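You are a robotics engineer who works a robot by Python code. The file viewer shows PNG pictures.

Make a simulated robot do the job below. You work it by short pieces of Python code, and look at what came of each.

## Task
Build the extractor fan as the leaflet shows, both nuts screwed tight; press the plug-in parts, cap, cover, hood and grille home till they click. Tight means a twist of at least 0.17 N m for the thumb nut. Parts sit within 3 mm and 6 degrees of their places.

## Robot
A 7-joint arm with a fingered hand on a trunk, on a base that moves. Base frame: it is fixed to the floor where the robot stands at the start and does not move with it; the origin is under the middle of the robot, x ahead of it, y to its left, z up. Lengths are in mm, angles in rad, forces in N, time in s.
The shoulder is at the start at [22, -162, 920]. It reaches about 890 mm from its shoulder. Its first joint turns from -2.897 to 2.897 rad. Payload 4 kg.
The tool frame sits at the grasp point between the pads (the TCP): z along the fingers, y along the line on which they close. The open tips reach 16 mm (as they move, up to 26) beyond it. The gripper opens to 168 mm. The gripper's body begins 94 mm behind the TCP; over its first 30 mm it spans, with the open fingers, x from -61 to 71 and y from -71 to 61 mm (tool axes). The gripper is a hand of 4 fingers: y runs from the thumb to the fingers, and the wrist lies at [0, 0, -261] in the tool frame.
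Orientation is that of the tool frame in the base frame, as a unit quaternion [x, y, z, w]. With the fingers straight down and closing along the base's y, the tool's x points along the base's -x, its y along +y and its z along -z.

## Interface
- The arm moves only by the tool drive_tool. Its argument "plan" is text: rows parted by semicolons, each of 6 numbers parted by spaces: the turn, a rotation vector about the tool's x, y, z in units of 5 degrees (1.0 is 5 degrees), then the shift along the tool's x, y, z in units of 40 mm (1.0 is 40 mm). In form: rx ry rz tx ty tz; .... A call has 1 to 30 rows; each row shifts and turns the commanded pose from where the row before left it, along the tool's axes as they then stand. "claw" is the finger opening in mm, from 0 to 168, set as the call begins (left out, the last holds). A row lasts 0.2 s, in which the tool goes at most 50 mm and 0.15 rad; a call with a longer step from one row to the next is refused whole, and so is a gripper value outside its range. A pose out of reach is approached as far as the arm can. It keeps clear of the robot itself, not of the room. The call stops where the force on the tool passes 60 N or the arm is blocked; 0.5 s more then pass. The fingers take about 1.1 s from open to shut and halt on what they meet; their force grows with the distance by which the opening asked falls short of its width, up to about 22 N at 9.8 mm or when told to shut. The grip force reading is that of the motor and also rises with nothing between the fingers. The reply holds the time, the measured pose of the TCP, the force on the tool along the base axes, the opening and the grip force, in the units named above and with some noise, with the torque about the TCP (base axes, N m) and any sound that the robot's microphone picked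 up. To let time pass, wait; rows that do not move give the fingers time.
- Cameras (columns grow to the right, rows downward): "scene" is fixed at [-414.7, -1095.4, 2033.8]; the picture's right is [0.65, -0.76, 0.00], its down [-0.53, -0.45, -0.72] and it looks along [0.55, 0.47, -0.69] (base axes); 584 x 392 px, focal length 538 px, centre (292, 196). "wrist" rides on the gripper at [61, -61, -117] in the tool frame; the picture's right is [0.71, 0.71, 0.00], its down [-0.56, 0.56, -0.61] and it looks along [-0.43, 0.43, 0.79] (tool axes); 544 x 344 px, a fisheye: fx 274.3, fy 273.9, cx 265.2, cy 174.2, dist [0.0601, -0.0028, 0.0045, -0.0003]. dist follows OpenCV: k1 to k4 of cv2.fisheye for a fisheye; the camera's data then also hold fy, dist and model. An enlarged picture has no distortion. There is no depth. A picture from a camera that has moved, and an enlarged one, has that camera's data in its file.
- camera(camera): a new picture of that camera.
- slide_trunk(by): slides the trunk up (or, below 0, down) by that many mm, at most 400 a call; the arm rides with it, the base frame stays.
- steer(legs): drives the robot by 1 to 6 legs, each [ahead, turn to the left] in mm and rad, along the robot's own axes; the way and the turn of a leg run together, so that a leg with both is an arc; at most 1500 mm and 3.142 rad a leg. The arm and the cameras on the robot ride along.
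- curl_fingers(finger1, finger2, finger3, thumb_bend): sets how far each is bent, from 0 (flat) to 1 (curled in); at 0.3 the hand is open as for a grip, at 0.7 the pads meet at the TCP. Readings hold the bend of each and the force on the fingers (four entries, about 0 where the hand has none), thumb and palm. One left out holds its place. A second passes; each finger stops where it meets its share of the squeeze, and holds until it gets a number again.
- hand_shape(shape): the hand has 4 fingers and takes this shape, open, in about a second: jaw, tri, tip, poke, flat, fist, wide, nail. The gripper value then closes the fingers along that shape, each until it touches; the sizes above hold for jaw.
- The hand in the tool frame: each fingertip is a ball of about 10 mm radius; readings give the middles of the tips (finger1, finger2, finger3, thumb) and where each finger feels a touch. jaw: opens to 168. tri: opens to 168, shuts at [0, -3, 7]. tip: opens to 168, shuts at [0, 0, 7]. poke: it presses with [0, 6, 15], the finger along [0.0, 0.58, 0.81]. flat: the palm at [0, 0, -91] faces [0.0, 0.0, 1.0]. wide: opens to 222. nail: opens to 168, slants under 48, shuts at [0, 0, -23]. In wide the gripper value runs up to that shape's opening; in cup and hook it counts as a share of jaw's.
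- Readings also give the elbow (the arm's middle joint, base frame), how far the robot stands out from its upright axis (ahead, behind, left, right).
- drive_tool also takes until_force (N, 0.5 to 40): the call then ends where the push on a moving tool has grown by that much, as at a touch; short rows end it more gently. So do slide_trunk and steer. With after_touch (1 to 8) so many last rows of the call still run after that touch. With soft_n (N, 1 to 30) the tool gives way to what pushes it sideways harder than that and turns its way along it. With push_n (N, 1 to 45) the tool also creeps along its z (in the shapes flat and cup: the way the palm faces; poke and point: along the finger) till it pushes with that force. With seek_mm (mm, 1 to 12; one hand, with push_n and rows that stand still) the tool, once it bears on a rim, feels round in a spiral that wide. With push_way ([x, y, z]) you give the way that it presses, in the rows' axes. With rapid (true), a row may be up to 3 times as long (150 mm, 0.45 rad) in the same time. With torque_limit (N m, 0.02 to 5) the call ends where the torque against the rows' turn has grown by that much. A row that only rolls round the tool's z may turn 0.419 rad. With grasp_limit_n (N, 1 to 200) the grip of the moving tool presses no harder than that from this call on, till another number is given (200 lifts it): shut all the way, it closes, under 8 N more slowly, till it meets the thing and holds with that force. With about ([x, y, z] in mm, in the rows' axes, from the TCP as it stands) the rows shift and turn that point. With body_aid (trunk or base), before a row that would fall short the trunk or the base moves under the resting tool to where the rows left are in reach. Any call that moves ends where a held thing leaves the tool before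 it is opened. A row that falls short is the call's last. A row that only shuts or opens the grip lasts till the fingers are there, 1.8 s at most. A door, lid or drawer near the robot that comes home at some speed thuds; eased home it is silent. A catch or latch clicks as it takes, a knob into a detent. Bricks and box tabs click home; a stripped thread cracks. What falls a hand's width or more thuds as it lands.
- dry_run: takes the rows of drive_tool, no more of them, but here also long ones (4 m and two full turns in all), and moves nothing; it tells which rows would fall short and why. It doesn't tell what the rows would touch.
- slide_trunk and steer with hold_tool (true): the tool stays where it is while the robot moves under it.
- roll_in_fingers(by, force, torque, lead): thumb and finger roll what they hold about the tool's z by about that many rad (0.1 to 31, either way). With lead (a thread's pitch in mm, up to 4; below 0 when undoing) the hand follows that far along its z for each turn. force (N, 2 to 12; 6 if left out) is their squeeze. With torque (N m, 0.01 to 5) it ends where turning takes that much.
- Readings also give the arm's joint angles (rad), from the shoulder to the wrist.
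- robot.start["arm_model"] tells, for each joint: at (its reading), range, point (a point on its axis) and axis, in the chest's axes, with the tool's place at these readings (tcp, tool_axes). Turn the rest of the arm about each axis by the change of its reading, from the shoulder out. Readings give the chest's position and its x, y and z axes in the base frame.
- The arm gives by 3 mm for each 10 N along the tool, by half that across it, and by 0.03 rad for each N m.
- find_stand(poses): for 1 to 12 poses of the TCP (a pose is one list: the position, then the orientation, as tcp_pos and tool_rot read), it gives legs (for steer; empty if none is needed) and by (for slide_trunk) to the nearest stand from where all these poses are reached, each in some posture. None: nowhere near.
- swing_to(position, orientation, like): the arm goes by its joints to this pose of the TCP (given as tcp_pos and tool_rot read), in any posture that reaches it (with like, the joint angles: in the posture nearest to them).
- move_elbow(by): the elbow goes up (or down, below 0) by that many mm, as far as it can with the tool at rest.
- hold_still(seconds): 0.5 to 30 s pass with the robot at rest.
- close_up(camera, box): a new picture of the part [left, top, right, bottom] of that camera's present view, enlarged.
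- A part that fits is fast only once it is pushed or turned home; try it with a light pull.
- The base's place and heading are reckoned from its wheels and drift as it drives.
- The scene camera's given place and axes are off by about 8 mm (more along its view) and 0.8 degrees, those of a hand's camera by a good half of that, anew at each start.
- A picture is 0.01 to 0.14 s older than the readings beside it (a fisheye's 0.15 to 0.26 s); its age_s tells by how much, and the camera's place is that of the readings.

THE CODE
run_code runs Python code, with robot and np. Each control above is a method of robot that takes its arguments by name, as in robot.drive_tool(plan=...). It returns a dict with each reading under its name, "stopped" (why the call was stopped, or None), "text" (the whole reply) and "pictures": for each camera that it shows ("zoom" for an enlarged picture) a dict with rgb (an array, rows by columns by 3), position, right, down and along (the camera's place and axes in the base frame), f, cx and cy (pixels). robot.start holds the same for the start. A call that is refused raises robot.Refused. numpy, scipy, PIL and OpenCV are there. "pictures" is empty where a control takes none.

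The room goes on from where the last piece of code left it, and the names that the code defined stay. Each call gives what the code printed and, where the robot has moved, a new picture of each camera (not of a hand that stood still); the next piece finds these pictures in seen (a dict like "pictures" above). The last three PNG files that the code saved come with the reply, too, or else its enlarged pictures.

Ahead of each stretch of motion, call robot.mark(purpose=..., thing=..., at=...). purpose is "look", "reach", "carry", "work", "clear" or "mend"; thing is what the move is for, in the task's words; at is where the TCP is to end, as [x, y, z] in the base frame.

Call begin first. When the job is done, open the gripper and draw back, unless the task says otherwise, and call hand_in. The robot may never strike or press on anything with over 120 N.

Request:
begin()

```text
The code runs in /workdir/runs/start0.
time_s: 0.0
tcp_pos: [127.5, -448.0, 1037.6]
tool_rot: [0.0, 1.0, 0.0, 0.0]
wrist_force: [0.0, 0.3, -0.1]
wrist_torque: [0.01, 0.0, 0.01]
opening: 168.0
grip_force: 0.1
shape: jaw
bend: [0.3, 0.3, 0.3, 0.3]
finger forces: [0.0, 0.0, 0.0, 0.0, 0.1, 0.0]
fingertips: [[93.2, -0.3, 6.8], [0.4, 92.8, 7.3], [-92.4, -0.5, 7.4], [0.2, -93.2, 6.7]]
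joint angles: [1.801, -0.44, -0.024, 1.595, -0.616, 1.571, -2.314]
elbow: [30.9, -190.2, 1265.4]
trunk travel left (down, up): [-484.0, 106.0]
robot x, y, heading: [0.5, 3.1, 0.001]
stands out: [255.0, 255.0, 267.0, 553.0]
chest position: [-0.1, -0.2, 999.3]
chest axes: [[1.0, 0.0, 0.0001], [0.0, 1.0, 0.0001], [-0.0001, -0.0001, 1.0]]
at 0 s; pictures: scene, wrist
```

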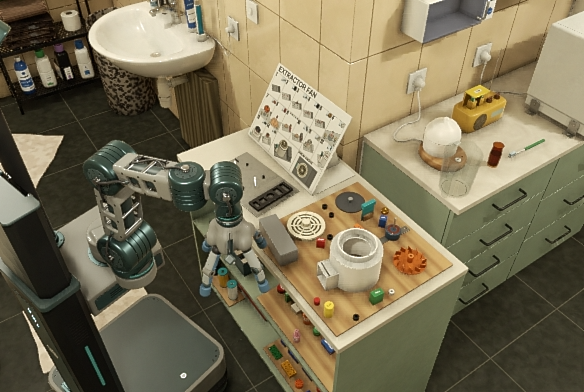

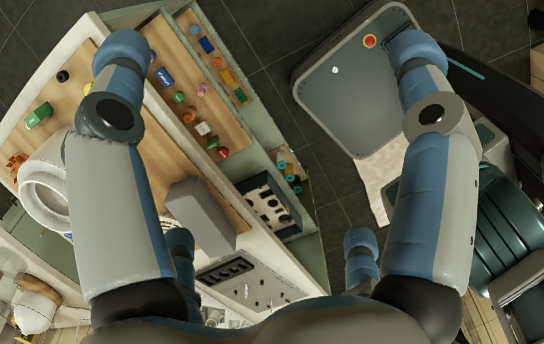

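```python
from PIL import Image
import json
def show(p,name,scale=1):
    im=Image.fromarray(p['rgb'])
    if scale!=1: im=im.resize((int(im.width*scale),int(im.height*scale)),Image.LANCZOS)
    im.save(name)
r=robot.close_up(camera='scene',box=[240,55,360,200]); print(r['text']); z1=r['pictures']['zoom']; show(z1,'a.png')
print({k:(v if k!='rgb' else v.shape) for k,v in z1.items()})
r=robot.close_up(camera='scene',box=[255,175,455,340]); z2=r['pictures']['zoom']; show(z2,'b.png')
r=robot.close_up(camera='scene',box=[190,135,330,240]); z3=r['pictures']['zoom']; show(z3,'c.png')
print(robot.start.keys()); print(robot.start['arm_model'])
```

```text
2.70 times; it has an f, cx and cy of its own
{'position': array([ -414.7, -1095.4,  2033.8]), 'right': array([ 0.6473, -0.7622,  0.    ]), 'down': array([-0.5288, -0.4491, -0.7202]), 'along': array([ 0.5489,  0.4662, -0.6938]), 'f': 1455.8, 'cx': 270.4, 'cy': 381.2, 'age_s': 0.038, 'rgb': (392, 584, 3)}
dict_keys(['stopped', 'text', 'time_s', 'tcp_pos', 'tool_rot', 'wrist_force', 'wrist_torque', 'opening', 'grip_force', 'shape', 'bend', 'finger forces', 'fingertips', 'joint angles', 'elbow', 'trunk travel left (down, up)', 'robot x, y, heading', 'stands out', 'chest position', 'chest axes', 'pictures', 'arm_model'])
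{'at': [1.80118, -0.44035, -0.02374, 1.59453, -0.61645, 1.57062, -2.31518], 'range': [[-2.86234, 2.86234], [-2.35619, 2.35619], [-1.46608, 2.05949], [0.03491, 2.56563], [-1.46608, 1.46608], [-2.00713, 2.00713], [-3.00197, 3.00197]], 'point': [[60.0, 0.1, -159.7], [22.1, -161.5, -79.7], [22.1, -161.5, 0.1], [28.4, -190.6, 263.1], [72.4, -397.4, 299.1], [127.5, -448.2, 299.1], [127.5, -448.2, 229.1]], 'axis': [[-0.0001, -0.0001, -1.0], [-0.0001, -0.0001, -1.0], [0.978, 0.2084, -0.0001], [0.978, 0.2084, -0.0001], [-0.0001, -0.0001, -1.0], [0.6776, 0.7355, -0.0001], [0.0, -0.0001, -1.0]], 'slides': [False, False, False, False, False, False, False], 'tcp': [127.5, -448.2, 38.3], 'tool_axes': [[-1.0, 0.0001, 0.0], [0.0001, 1.0, -0.0001], [0.0, -0.0001, -1.0]]}
at 0 s; pictures: a.png, b.png, c.png
```

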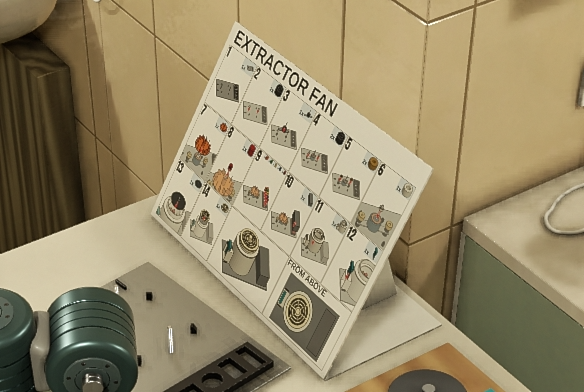

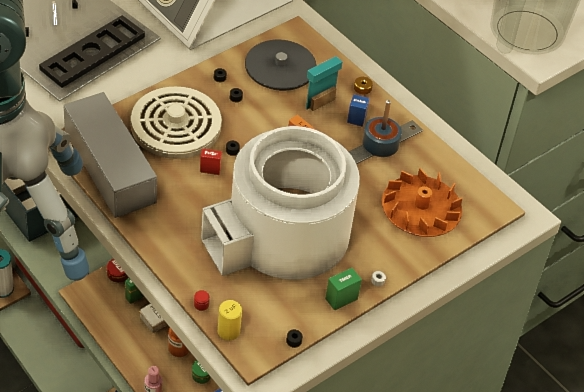

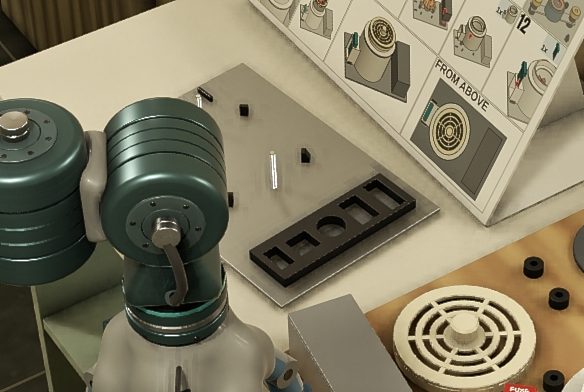

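```python
import cv2
def zoom(box,cam='scene'):
    return robot.close_up(camera=cam,box=box)['pictures']['zoom']
def ray(p,u,v):
    d=np.array(p['along'])+np.array(p['right'])*(u-p['cx'])/p['f']+np.array(p['down'])*(v-p['cy'])/p['f']
    return d/np.linalg.norm(d)
def proj(p,X):
    X=np.asarray(X,float)-p['position']
    z=X@p['along']
    return np.stack([p['cx']+p['f']*(X@p['right'])/z,p['cy']+p['f']*(X@p['down'])/z],-1)
def onz(p,u,v,z):
    d=ray(p,u,v); return p['position']+d*(z-p['position'][2])/d[2]
S=robot.start['pictures']['scene']
print({k:(v if k!='rgb' else v.shape) for k,v in S.items()})
def mosaic(box,k=6,n=1):
    # sharp mosaic of a scene box at k times
    l,t,r,b=box
    W=int((r-l)*k);H=int((b-t)*k)
    acc=np.zeros((H,W,3));cnt=np.zeros((H,W,1))
    w,h=584/k,392/k
    nx=int(np.ceil((r-l)/(w-6)));ny=int(np.ceil((b-t)/(h-6)))
    f=S['f']*k;cx=(S['cx']-l)*k;cy=(S['cy']-t)*k
    for i in range(nx):
        for j in range(ny):
            x0=l+(r-l-w)*(i/(nx-1) if nx>1 else .5); y0=t+(b-t-h)*(j/(ny-1) if ny>1 else .5)
            for _ in range(n):
                z=zoom([x0,y0,x0+w,y0+h])
                s=f/z['f']
                M=np.array([[s,0,cx-s*z['cx']],[0,s,cy-s*z['cy']]])
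                im=cv2.warpAffine(z['rgb'].astype(np.float32),M,(W,H),flags=cv2.INTER_CUBIC)
                m=cv2.warpAffine(np.ones((392,584),np.float32),M,(W,H),flags=cv2.INTER_LINEAR)>0.999
                m=cv2.erode(m.astype(np.uint8),np.ones((3,3),np.uint8))[...,None]
                acc+=im*m;cnt+=m
    out=dict(S); out.update(rgb=np.clip(acc/np.maximum(cnt,1),0,255).astype(np.uint8),f=f,cx=cx,cy=cy)
    return out
L=mosaic([242,58,358,200],6,3)
show(L,'a.png',1.5)
```

```text
{'position': array([ -414.7, -1095.4,  2033.8]), 'right': array([ 0.6473, -0.7622,  0.    ]), 'down': array([-0.5288, -0.4491, -0.7202]), 'along': array([ 0.5489,  0.4662, -0.6938]), 'f': 538.5, 'cx': 292.0, 'cy': 196.0, 'age_s': 0.038, 'rgb': (392, 584, 3)}
at 0 s; pictures: a.png
```

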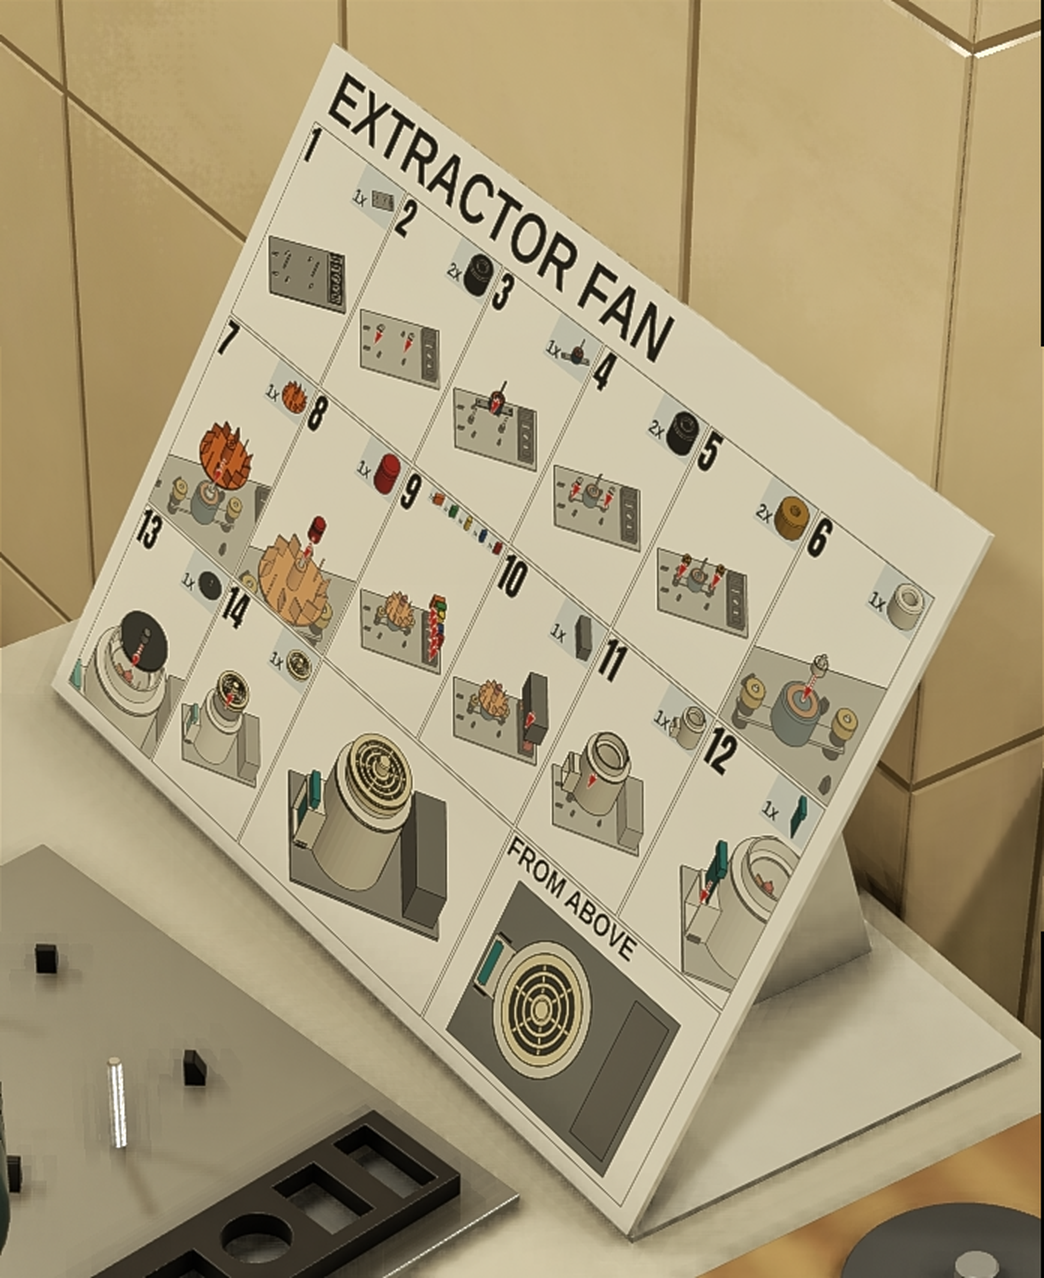

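```python
src=np.float32([[333,43],[990,535],[632,1238],[53,688]])/1.5
W,H=2100,1500
Hm=cv2.getPerspectiveTransform(src,np.float32([[0,0],[W,0],[W,H],[0,H]]))
R=cv2.warpPerspective(L['rgb'],Hm,(W,H),flags=cv2.INTER_CUBIC)
Image.fromarray(R[150:1080,:1080]).save('a.png')
Image.fromarray(R[150:1080,1020:]).save('b.png')
Image.fromarray(R[980:,:]).save('c.png')
```

```text
at 0 s; pictures: a.png, b.png
```

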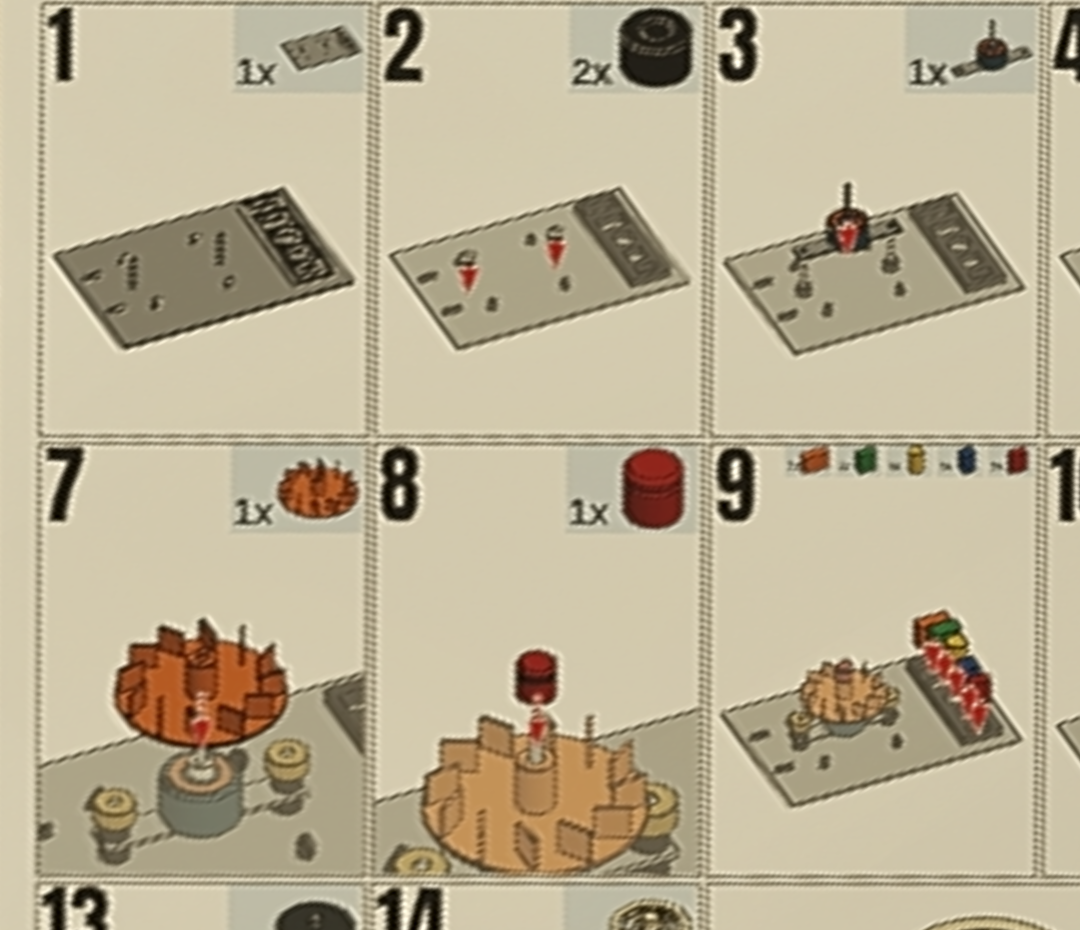

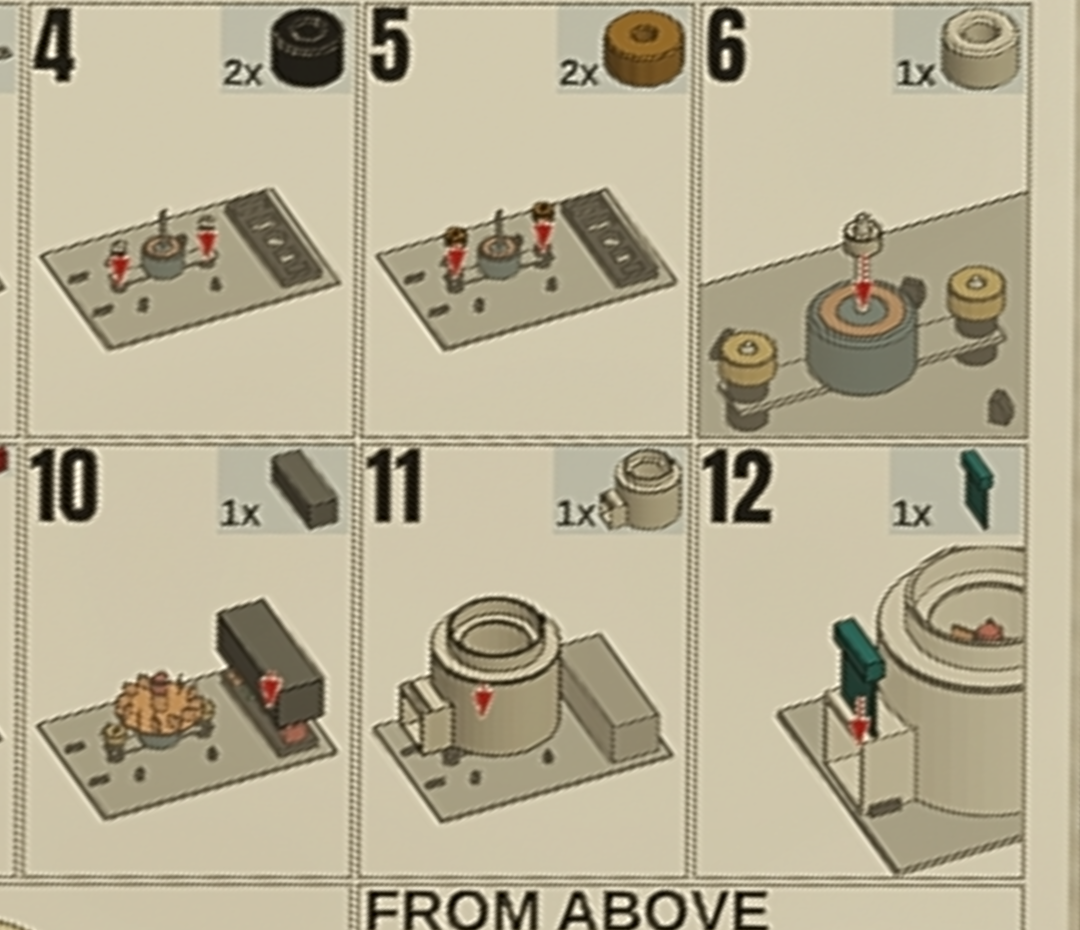

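```python
P=mosaic([252,175,456,342],6,2)
show(P,'a.png',1.25)
B=mosaic([195,145,315,230],6,2)
show(B,'b.png',1.5)
```

```text
at 0 s; pictures: a.png, b.png
```

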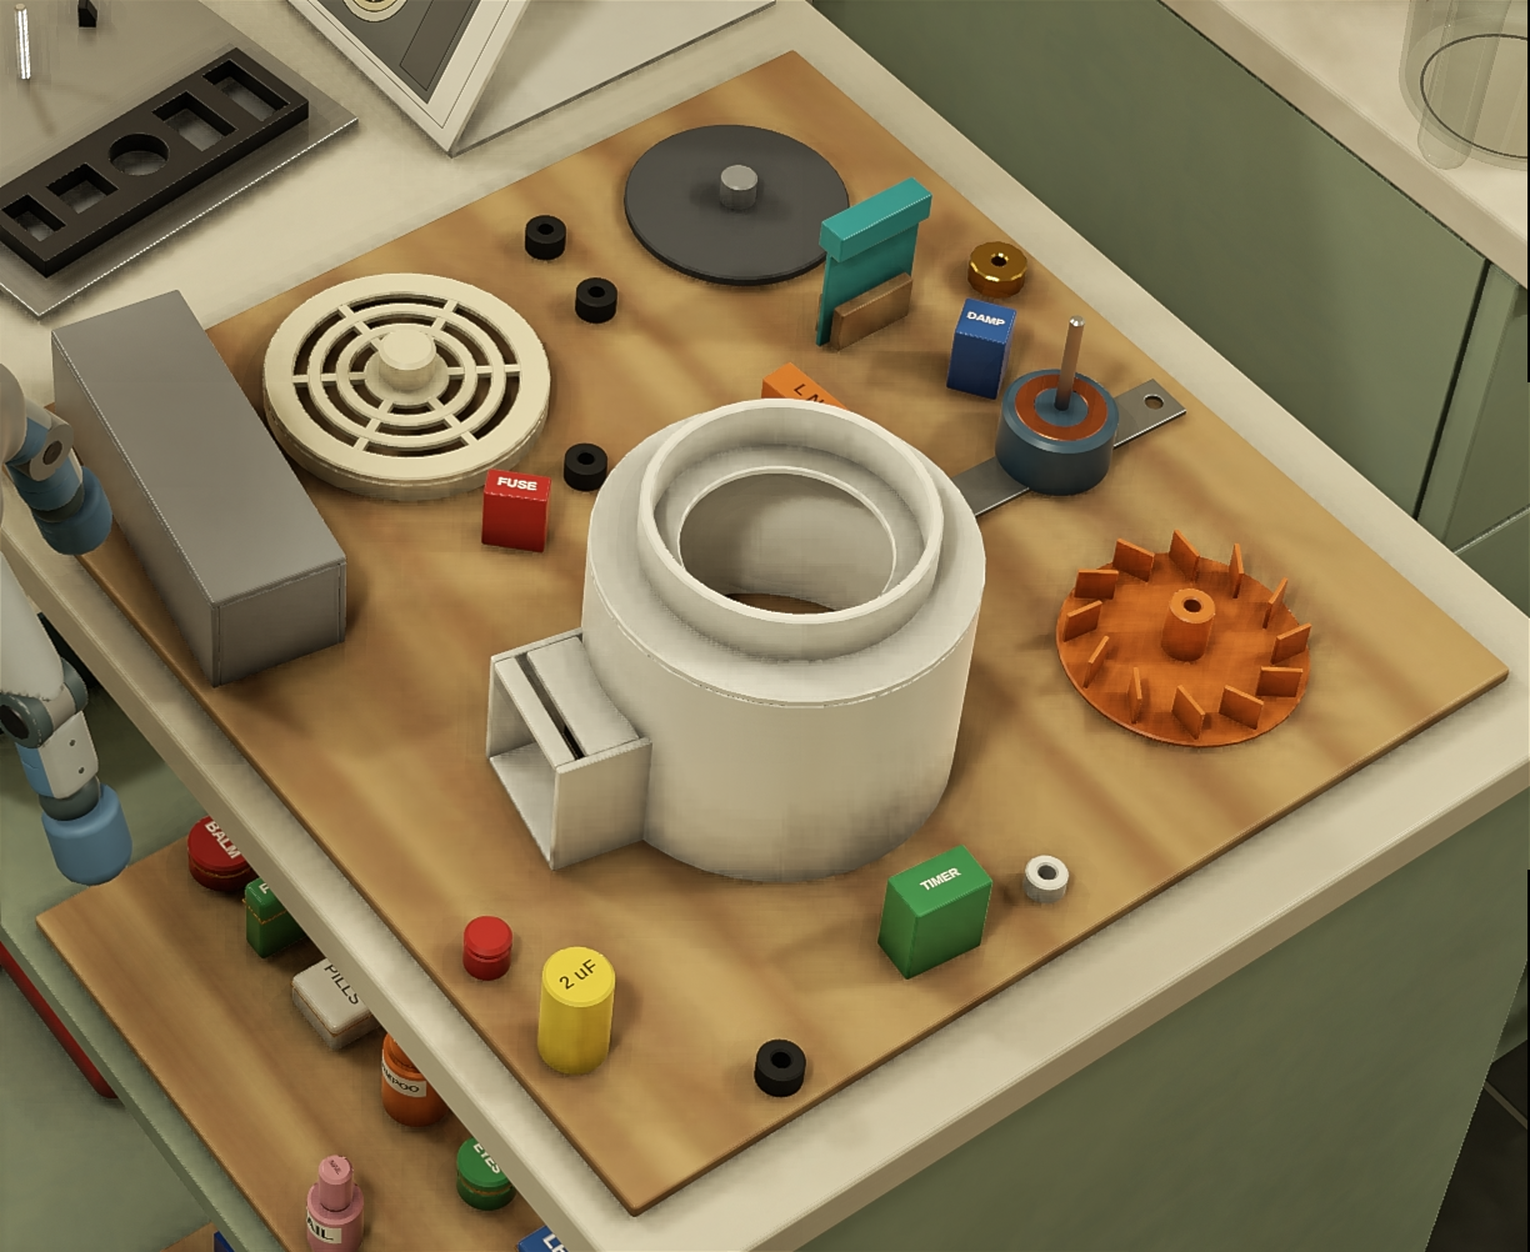

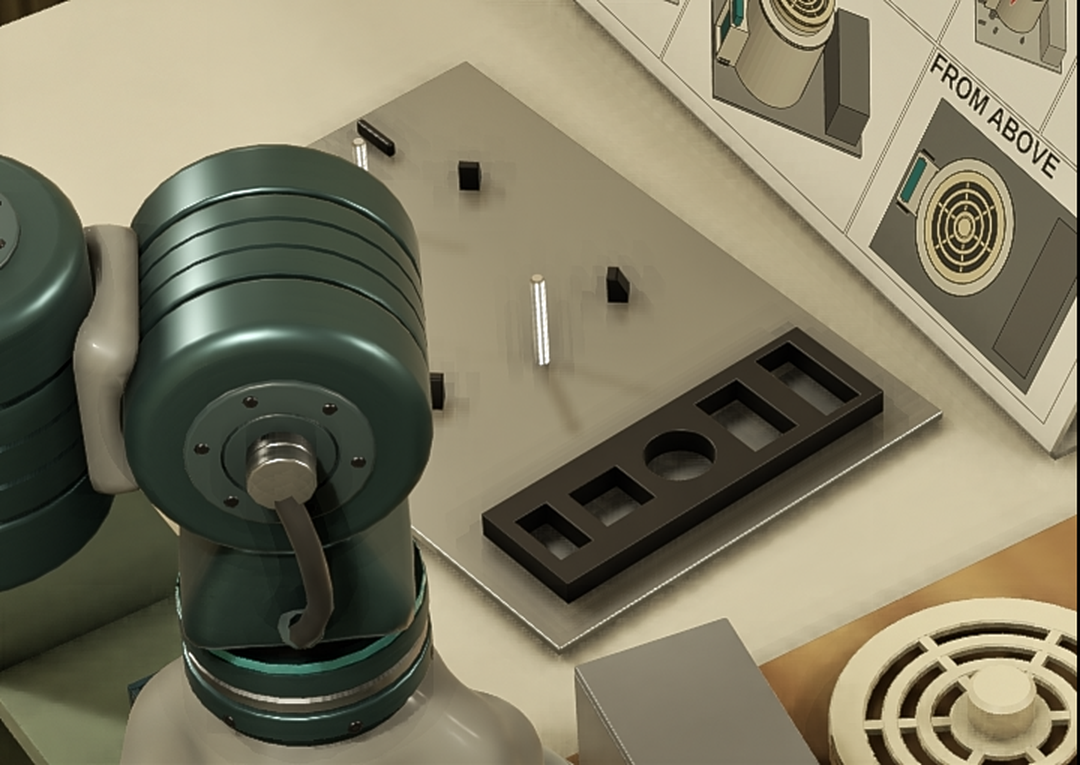

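```python
Image.fromarray(R[1000:1500,:1080]).resize((1512,700),Image.LANCZOS).save('l3.png')
Image.fromarray(R[1000:1500,1020:]).resize((1512,700),Image.LANCZOS).save('l4.png')
Image.fromarray(R[570:1040,690:1060]).resize((1110,1410),Image.LANCZOS).save('l5.png')
```

```text
at 0 s; pictures: l3.png, l4.png, l5.png
```

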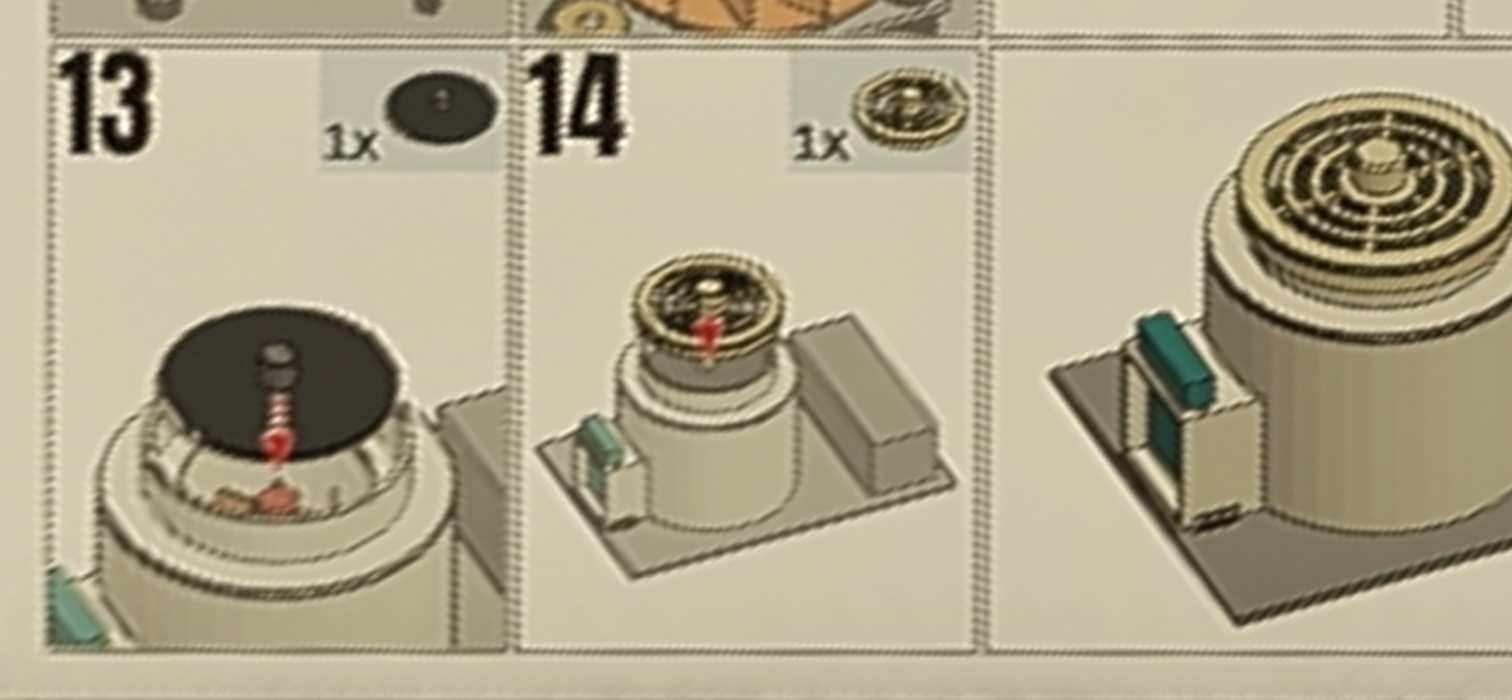

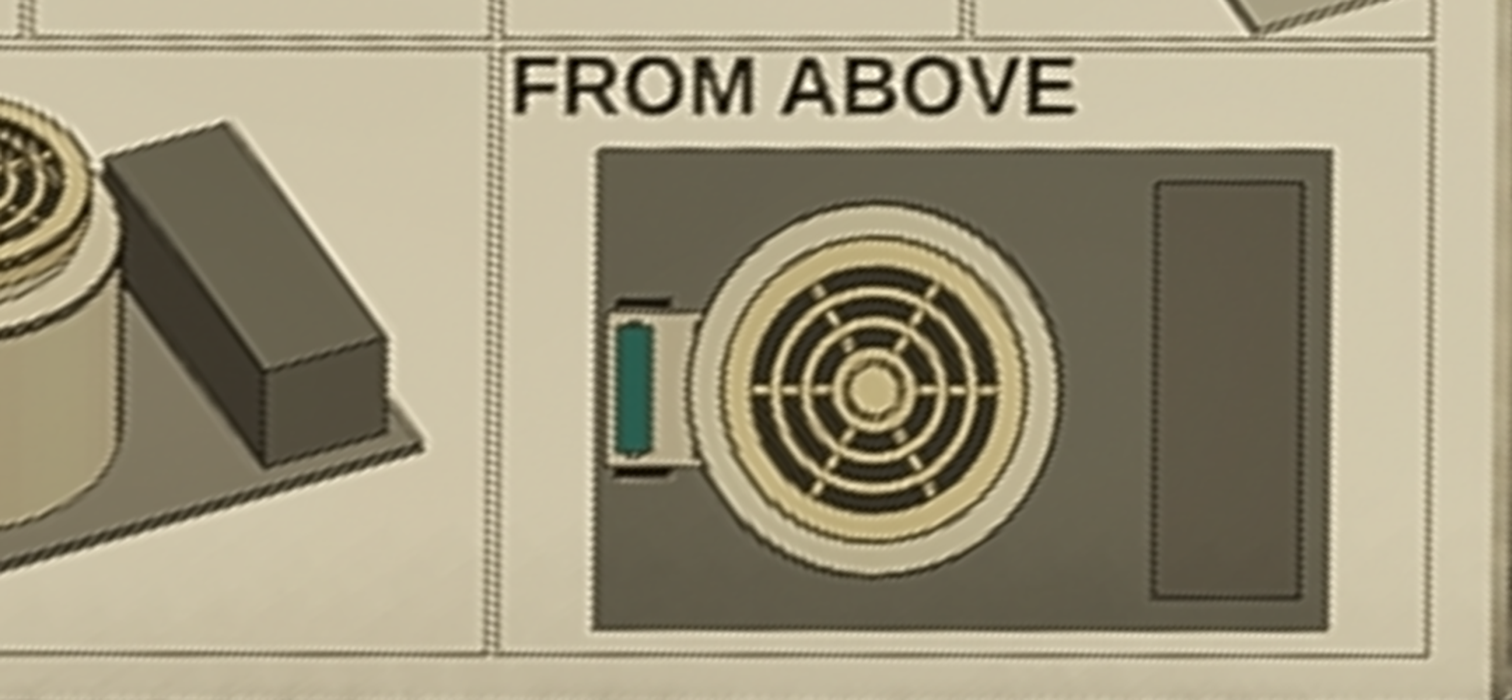

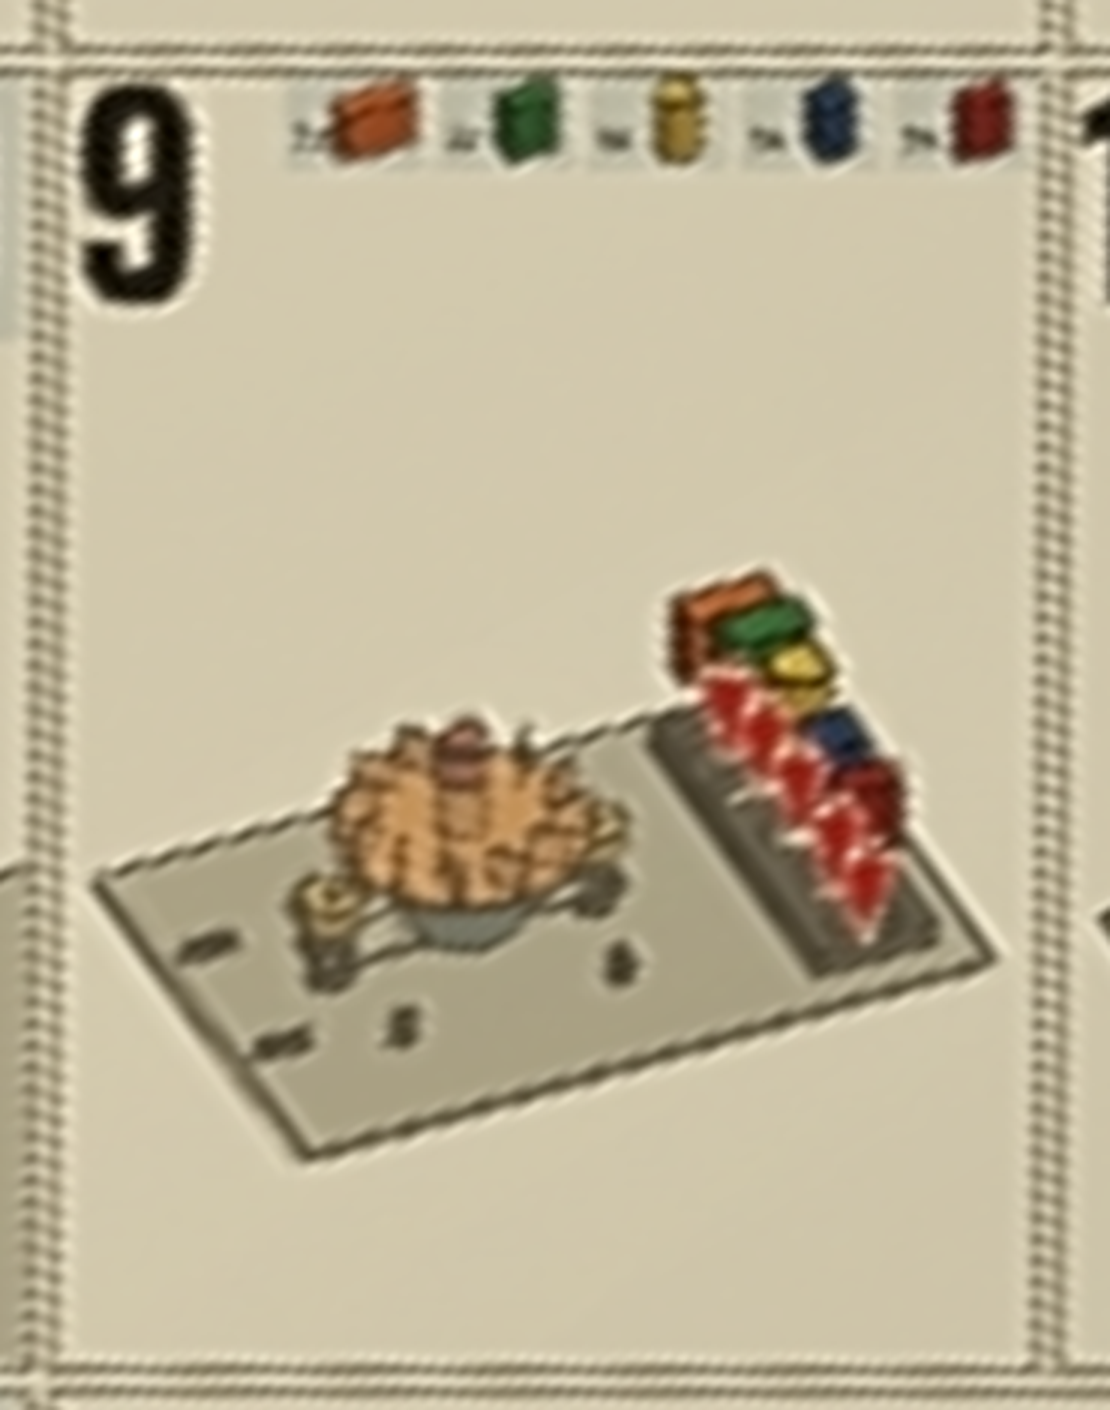

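```python
r=robot.camera(camera='wrist'); print(r['text']); print(r.keys()); W0=r['pictures']['wrist']
print({k:(v if k!='rgb' else v.shape) for k,v in W0.items()})
show(W0,'w0.png',2)
za=zoom([0,50,150,200],'wrist'); show(za,'w1.png',2); print({k:(v if k!='rgb' else v.shape) for k,v in za.items()})
zb=zoom([160,210,330,335],'wrist'); show(zb,'w2.png',2); print({k:(v if k!='rgb' else v.shape) for k,v in zb.items()})
```

```text
taken
dict_keys(['stopped', 'text', 'taken', 'pictures'])
{'position': array([  66.3, -509.6, 1154.4]), 'right': array([-7.072e-01,  7.070e-01,  1.000e-04]), 'down': array([0.5572, 0.5574, 0.6156]), 'along': array([ 0.4352,  0.4354, -0.7881]), 'f': 274.3, 'cx': 265.2, 'cy': 174.2, 'fy': 273.9, 'dist': array([ 0.0601, -0.0028,  0.0045, -0.0003]), 'model': 'fisheye', 'age_s': 0.17, 'rgb': (344, 544, 3)}
{'position': array([  66.3, -509.6, 1154.4]), 'right': array([-7.072e-01,  7.070e-01,  1.000e-04]), 'down': array([0.5572, 0.5574, 0.6156]), 'along': array([ 0.4352,  0.4354, -0.7881]), 'f': 552.6, 'cx': 788.3, 'cy': 421.2, 'age_s': 0.17, 'rgb': (544, 544, 3)}
{'position': array([  66.3, -509.6, 1154.4]), 'right': array([-7.072e-01,  7.070e-01,  1.000e-04]), 'down': array([0.5572, 0.5574, 0.6156]), 'along': array([ 0.4352,  0.4354, -0.7881]), 'f': 766.2, 'cx': 340.1, 'cy': -39.2, 'age_s': 0.17, 'rgb': (544, 544, 3)}
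at 0 s; pictures: w0.png, w1.png, w2.png
```

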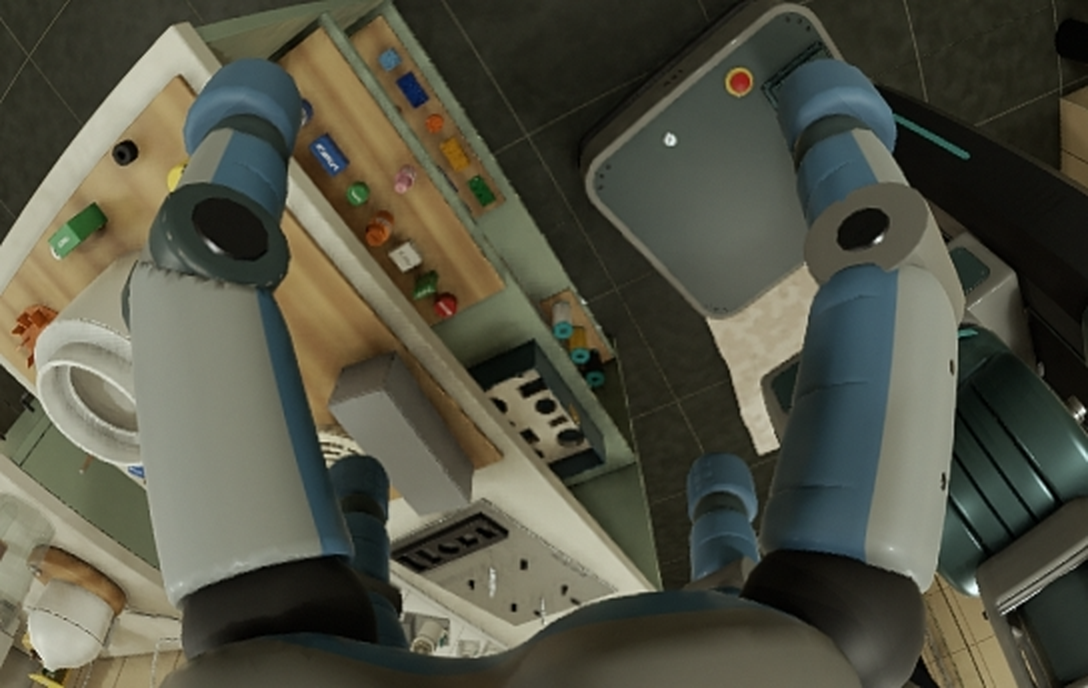

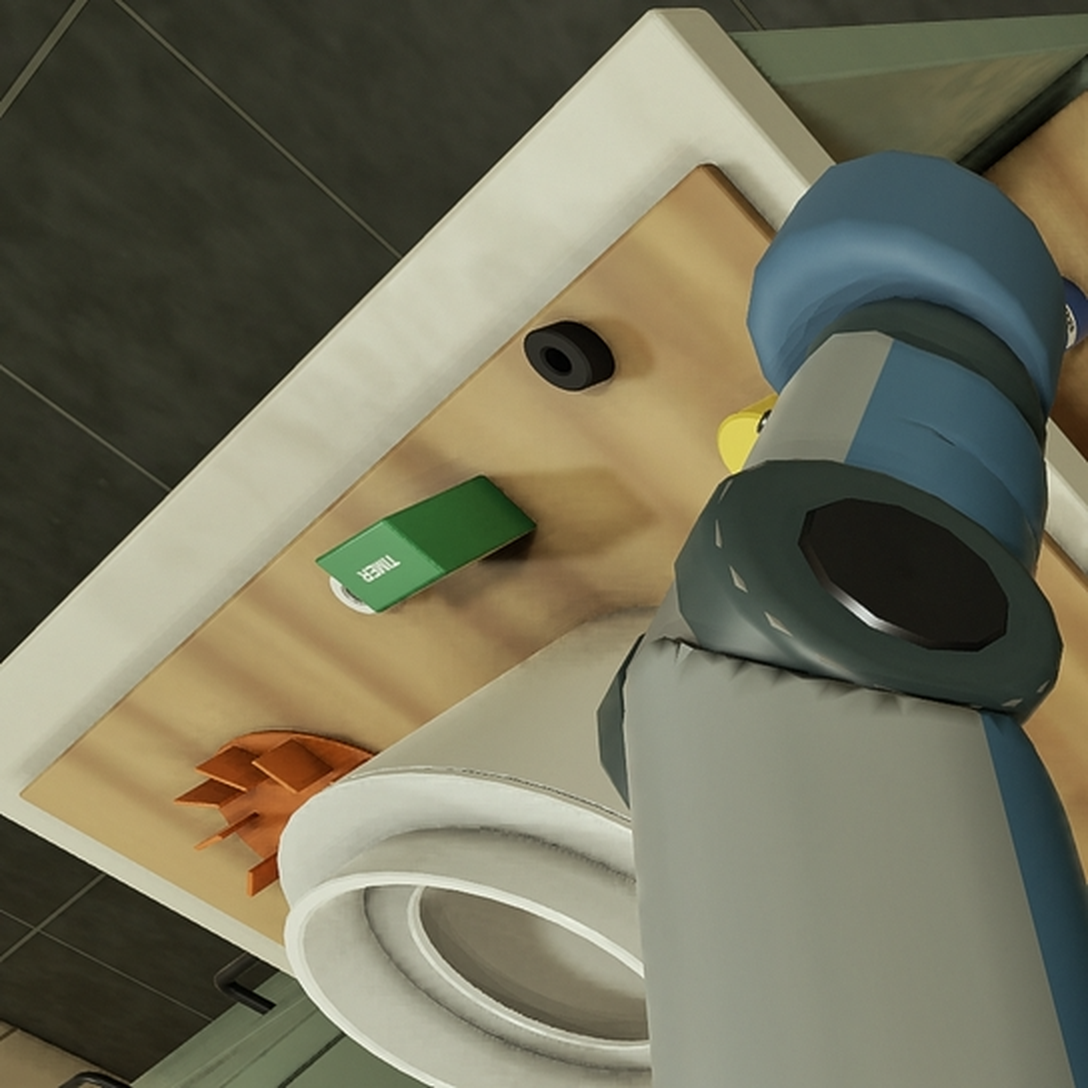

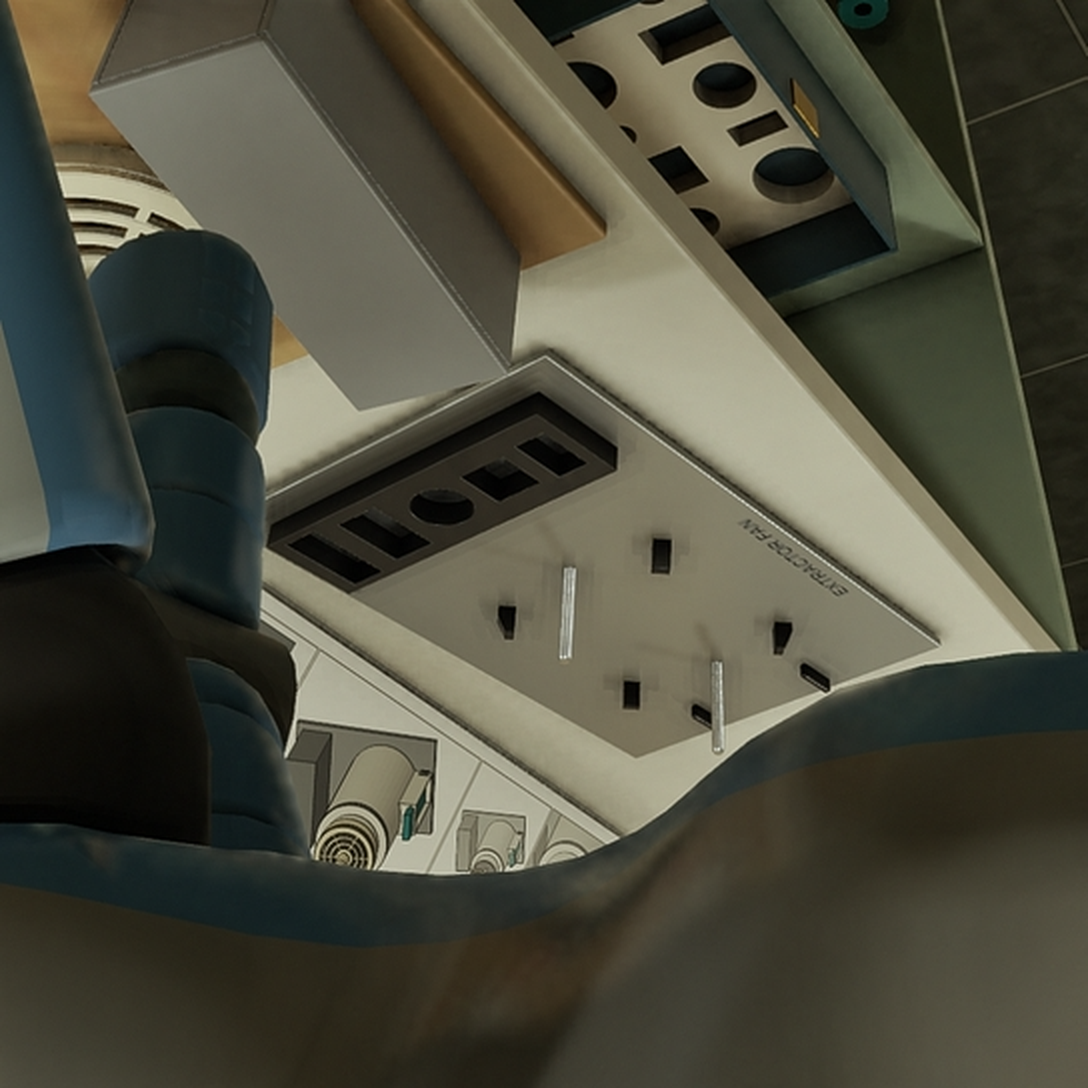

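```python
np.set_printoptions(precision=2,suppress=True,linewidth=160)
def tri(obs):
    A=np.zeros((3,3));b=np.zeros(3)
    for p,u,v in obs:
        d=ray(p,u,v);M=np.eye(3)-np.outer(d,d);A+=M;b+=M@p['position']
    X=np.linalg.solve(A,b)
    return X,[round(float(np.linalg.norm(np.cross(X-p['position'],ray(p,u,v)))),1) for p,u,v in obs]
pairs={'bc1':((P,635/1.25,1210/1.25),(za,705/2,165/2)),'bc2':((P,1507/1.25,673/1.25),(za,20/2,795/2)),'grom':((P,780/1.25,1060/1.25),(za,557/2,362/2)),
'pc1':((B,560/1.5,648/1.5),(zb,548/2,352/2)),'pc3':((B,466/1.5,62/1.5),(zb,637/2,757/2)),'s1':((B,537/1.5,278/1.5),(zb,565/2,657/2)),'s2':((B,358/1.5,141/1.5),(zb,718/2,750/2)),
's1b':((B,544/1.5,363/1.5),(zb,570/2,568/2)),'cov':((P,215/1.25,603/1.25),(zb,262/2,35/2)),'cov2':((P,343/1.25,561/1.25),(zb,91/2,94/2)),'cov3':((P,178/1.25,291/1.25),(zb,359/2,410/2)),'cov4':((P,52/1.25,327/1.25),(zb,509/2,372/2))}
for k,o in pairs.items(): print(k,*tri(o))
```

```text
bc1 [ 283.08 -672.84  739.12] [13.4, 13.4]
bc2 [ 697.23 -788.68  767.96] [22.2, 22.2]
grom [ 358.99 -679.52  762.95] [16.7, 16.7]
pc1 [ 366.05 -280.52  872.24] [12.6, 12.6]
pc3 [587.83 -26.62 845.45] [8.3, 8.3]
s1 [ 486.08 -160.87  882.17] [9.5, 9.5]
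s2 [498.26 -64.49 882.84] [5.5, 5.5]
s1b [ 473.54 -173.11  857.71] [10.6, 10.6]
cov [ 345.99 -400.    824.28] [18.3, 18.3]
cov2 [ 390.57 -426.06  831.92] [20.3, 20.3]
cov3 [ 406.86 -317.31  884.82] [15.9, 15.9]
cov4 [ 342.26 -312.02  906.53] [12.6, 12.6]
at 0 s; pictures: none, as the robot has not moved
```

```python
print({k:(v if k!='rgb' else v.shape) for k,v in robot.start['pictures']['wrist'].items()})
Hh=mosaic([185,160,285,305],6,1); show(Hh,'h.png',1.3)
Fl=mosaic([0,180,350,392],3,1); show(Fl,'f.png',1.4)
zc=zoom([230,0,430,200],'wrist'); show(zc,'w3.png',2)
T=np.array([127.5,-448,1037.6])
tips=np.array(robot.start['fingertips'])*[-1,1,-1]+T
print(proj(Hh,tips)*1.3, proj(Hh,[127.5,-448.2,1298.4])*1.3)
```

```text
{'position': array([  66.3, -509.6, 1154.4]), 'right': array([-0.71,  0.71,  0.  ]), 'down': array([0.56, 0.56, 0.62]), 'along': array([ 0.44,  0.44, -0.79]), 'f': 274.3, 'cx': 265.2, 'cy': 174.2, 'fy': 273.9, 'dist': array([ 0.06, -0.  ,  0.  , -0.  ]), 'model': 'fisheye', 'age_s': 0.17, 'rgb': (344, 544, 3)}
[[150.6  936.89]
 [164.81 606.46]
 [577.85 582.49]
 [594.42 907.61]] [295.8  100.09]
at 0 s; pictures: h.png, f.png, w3.png
```

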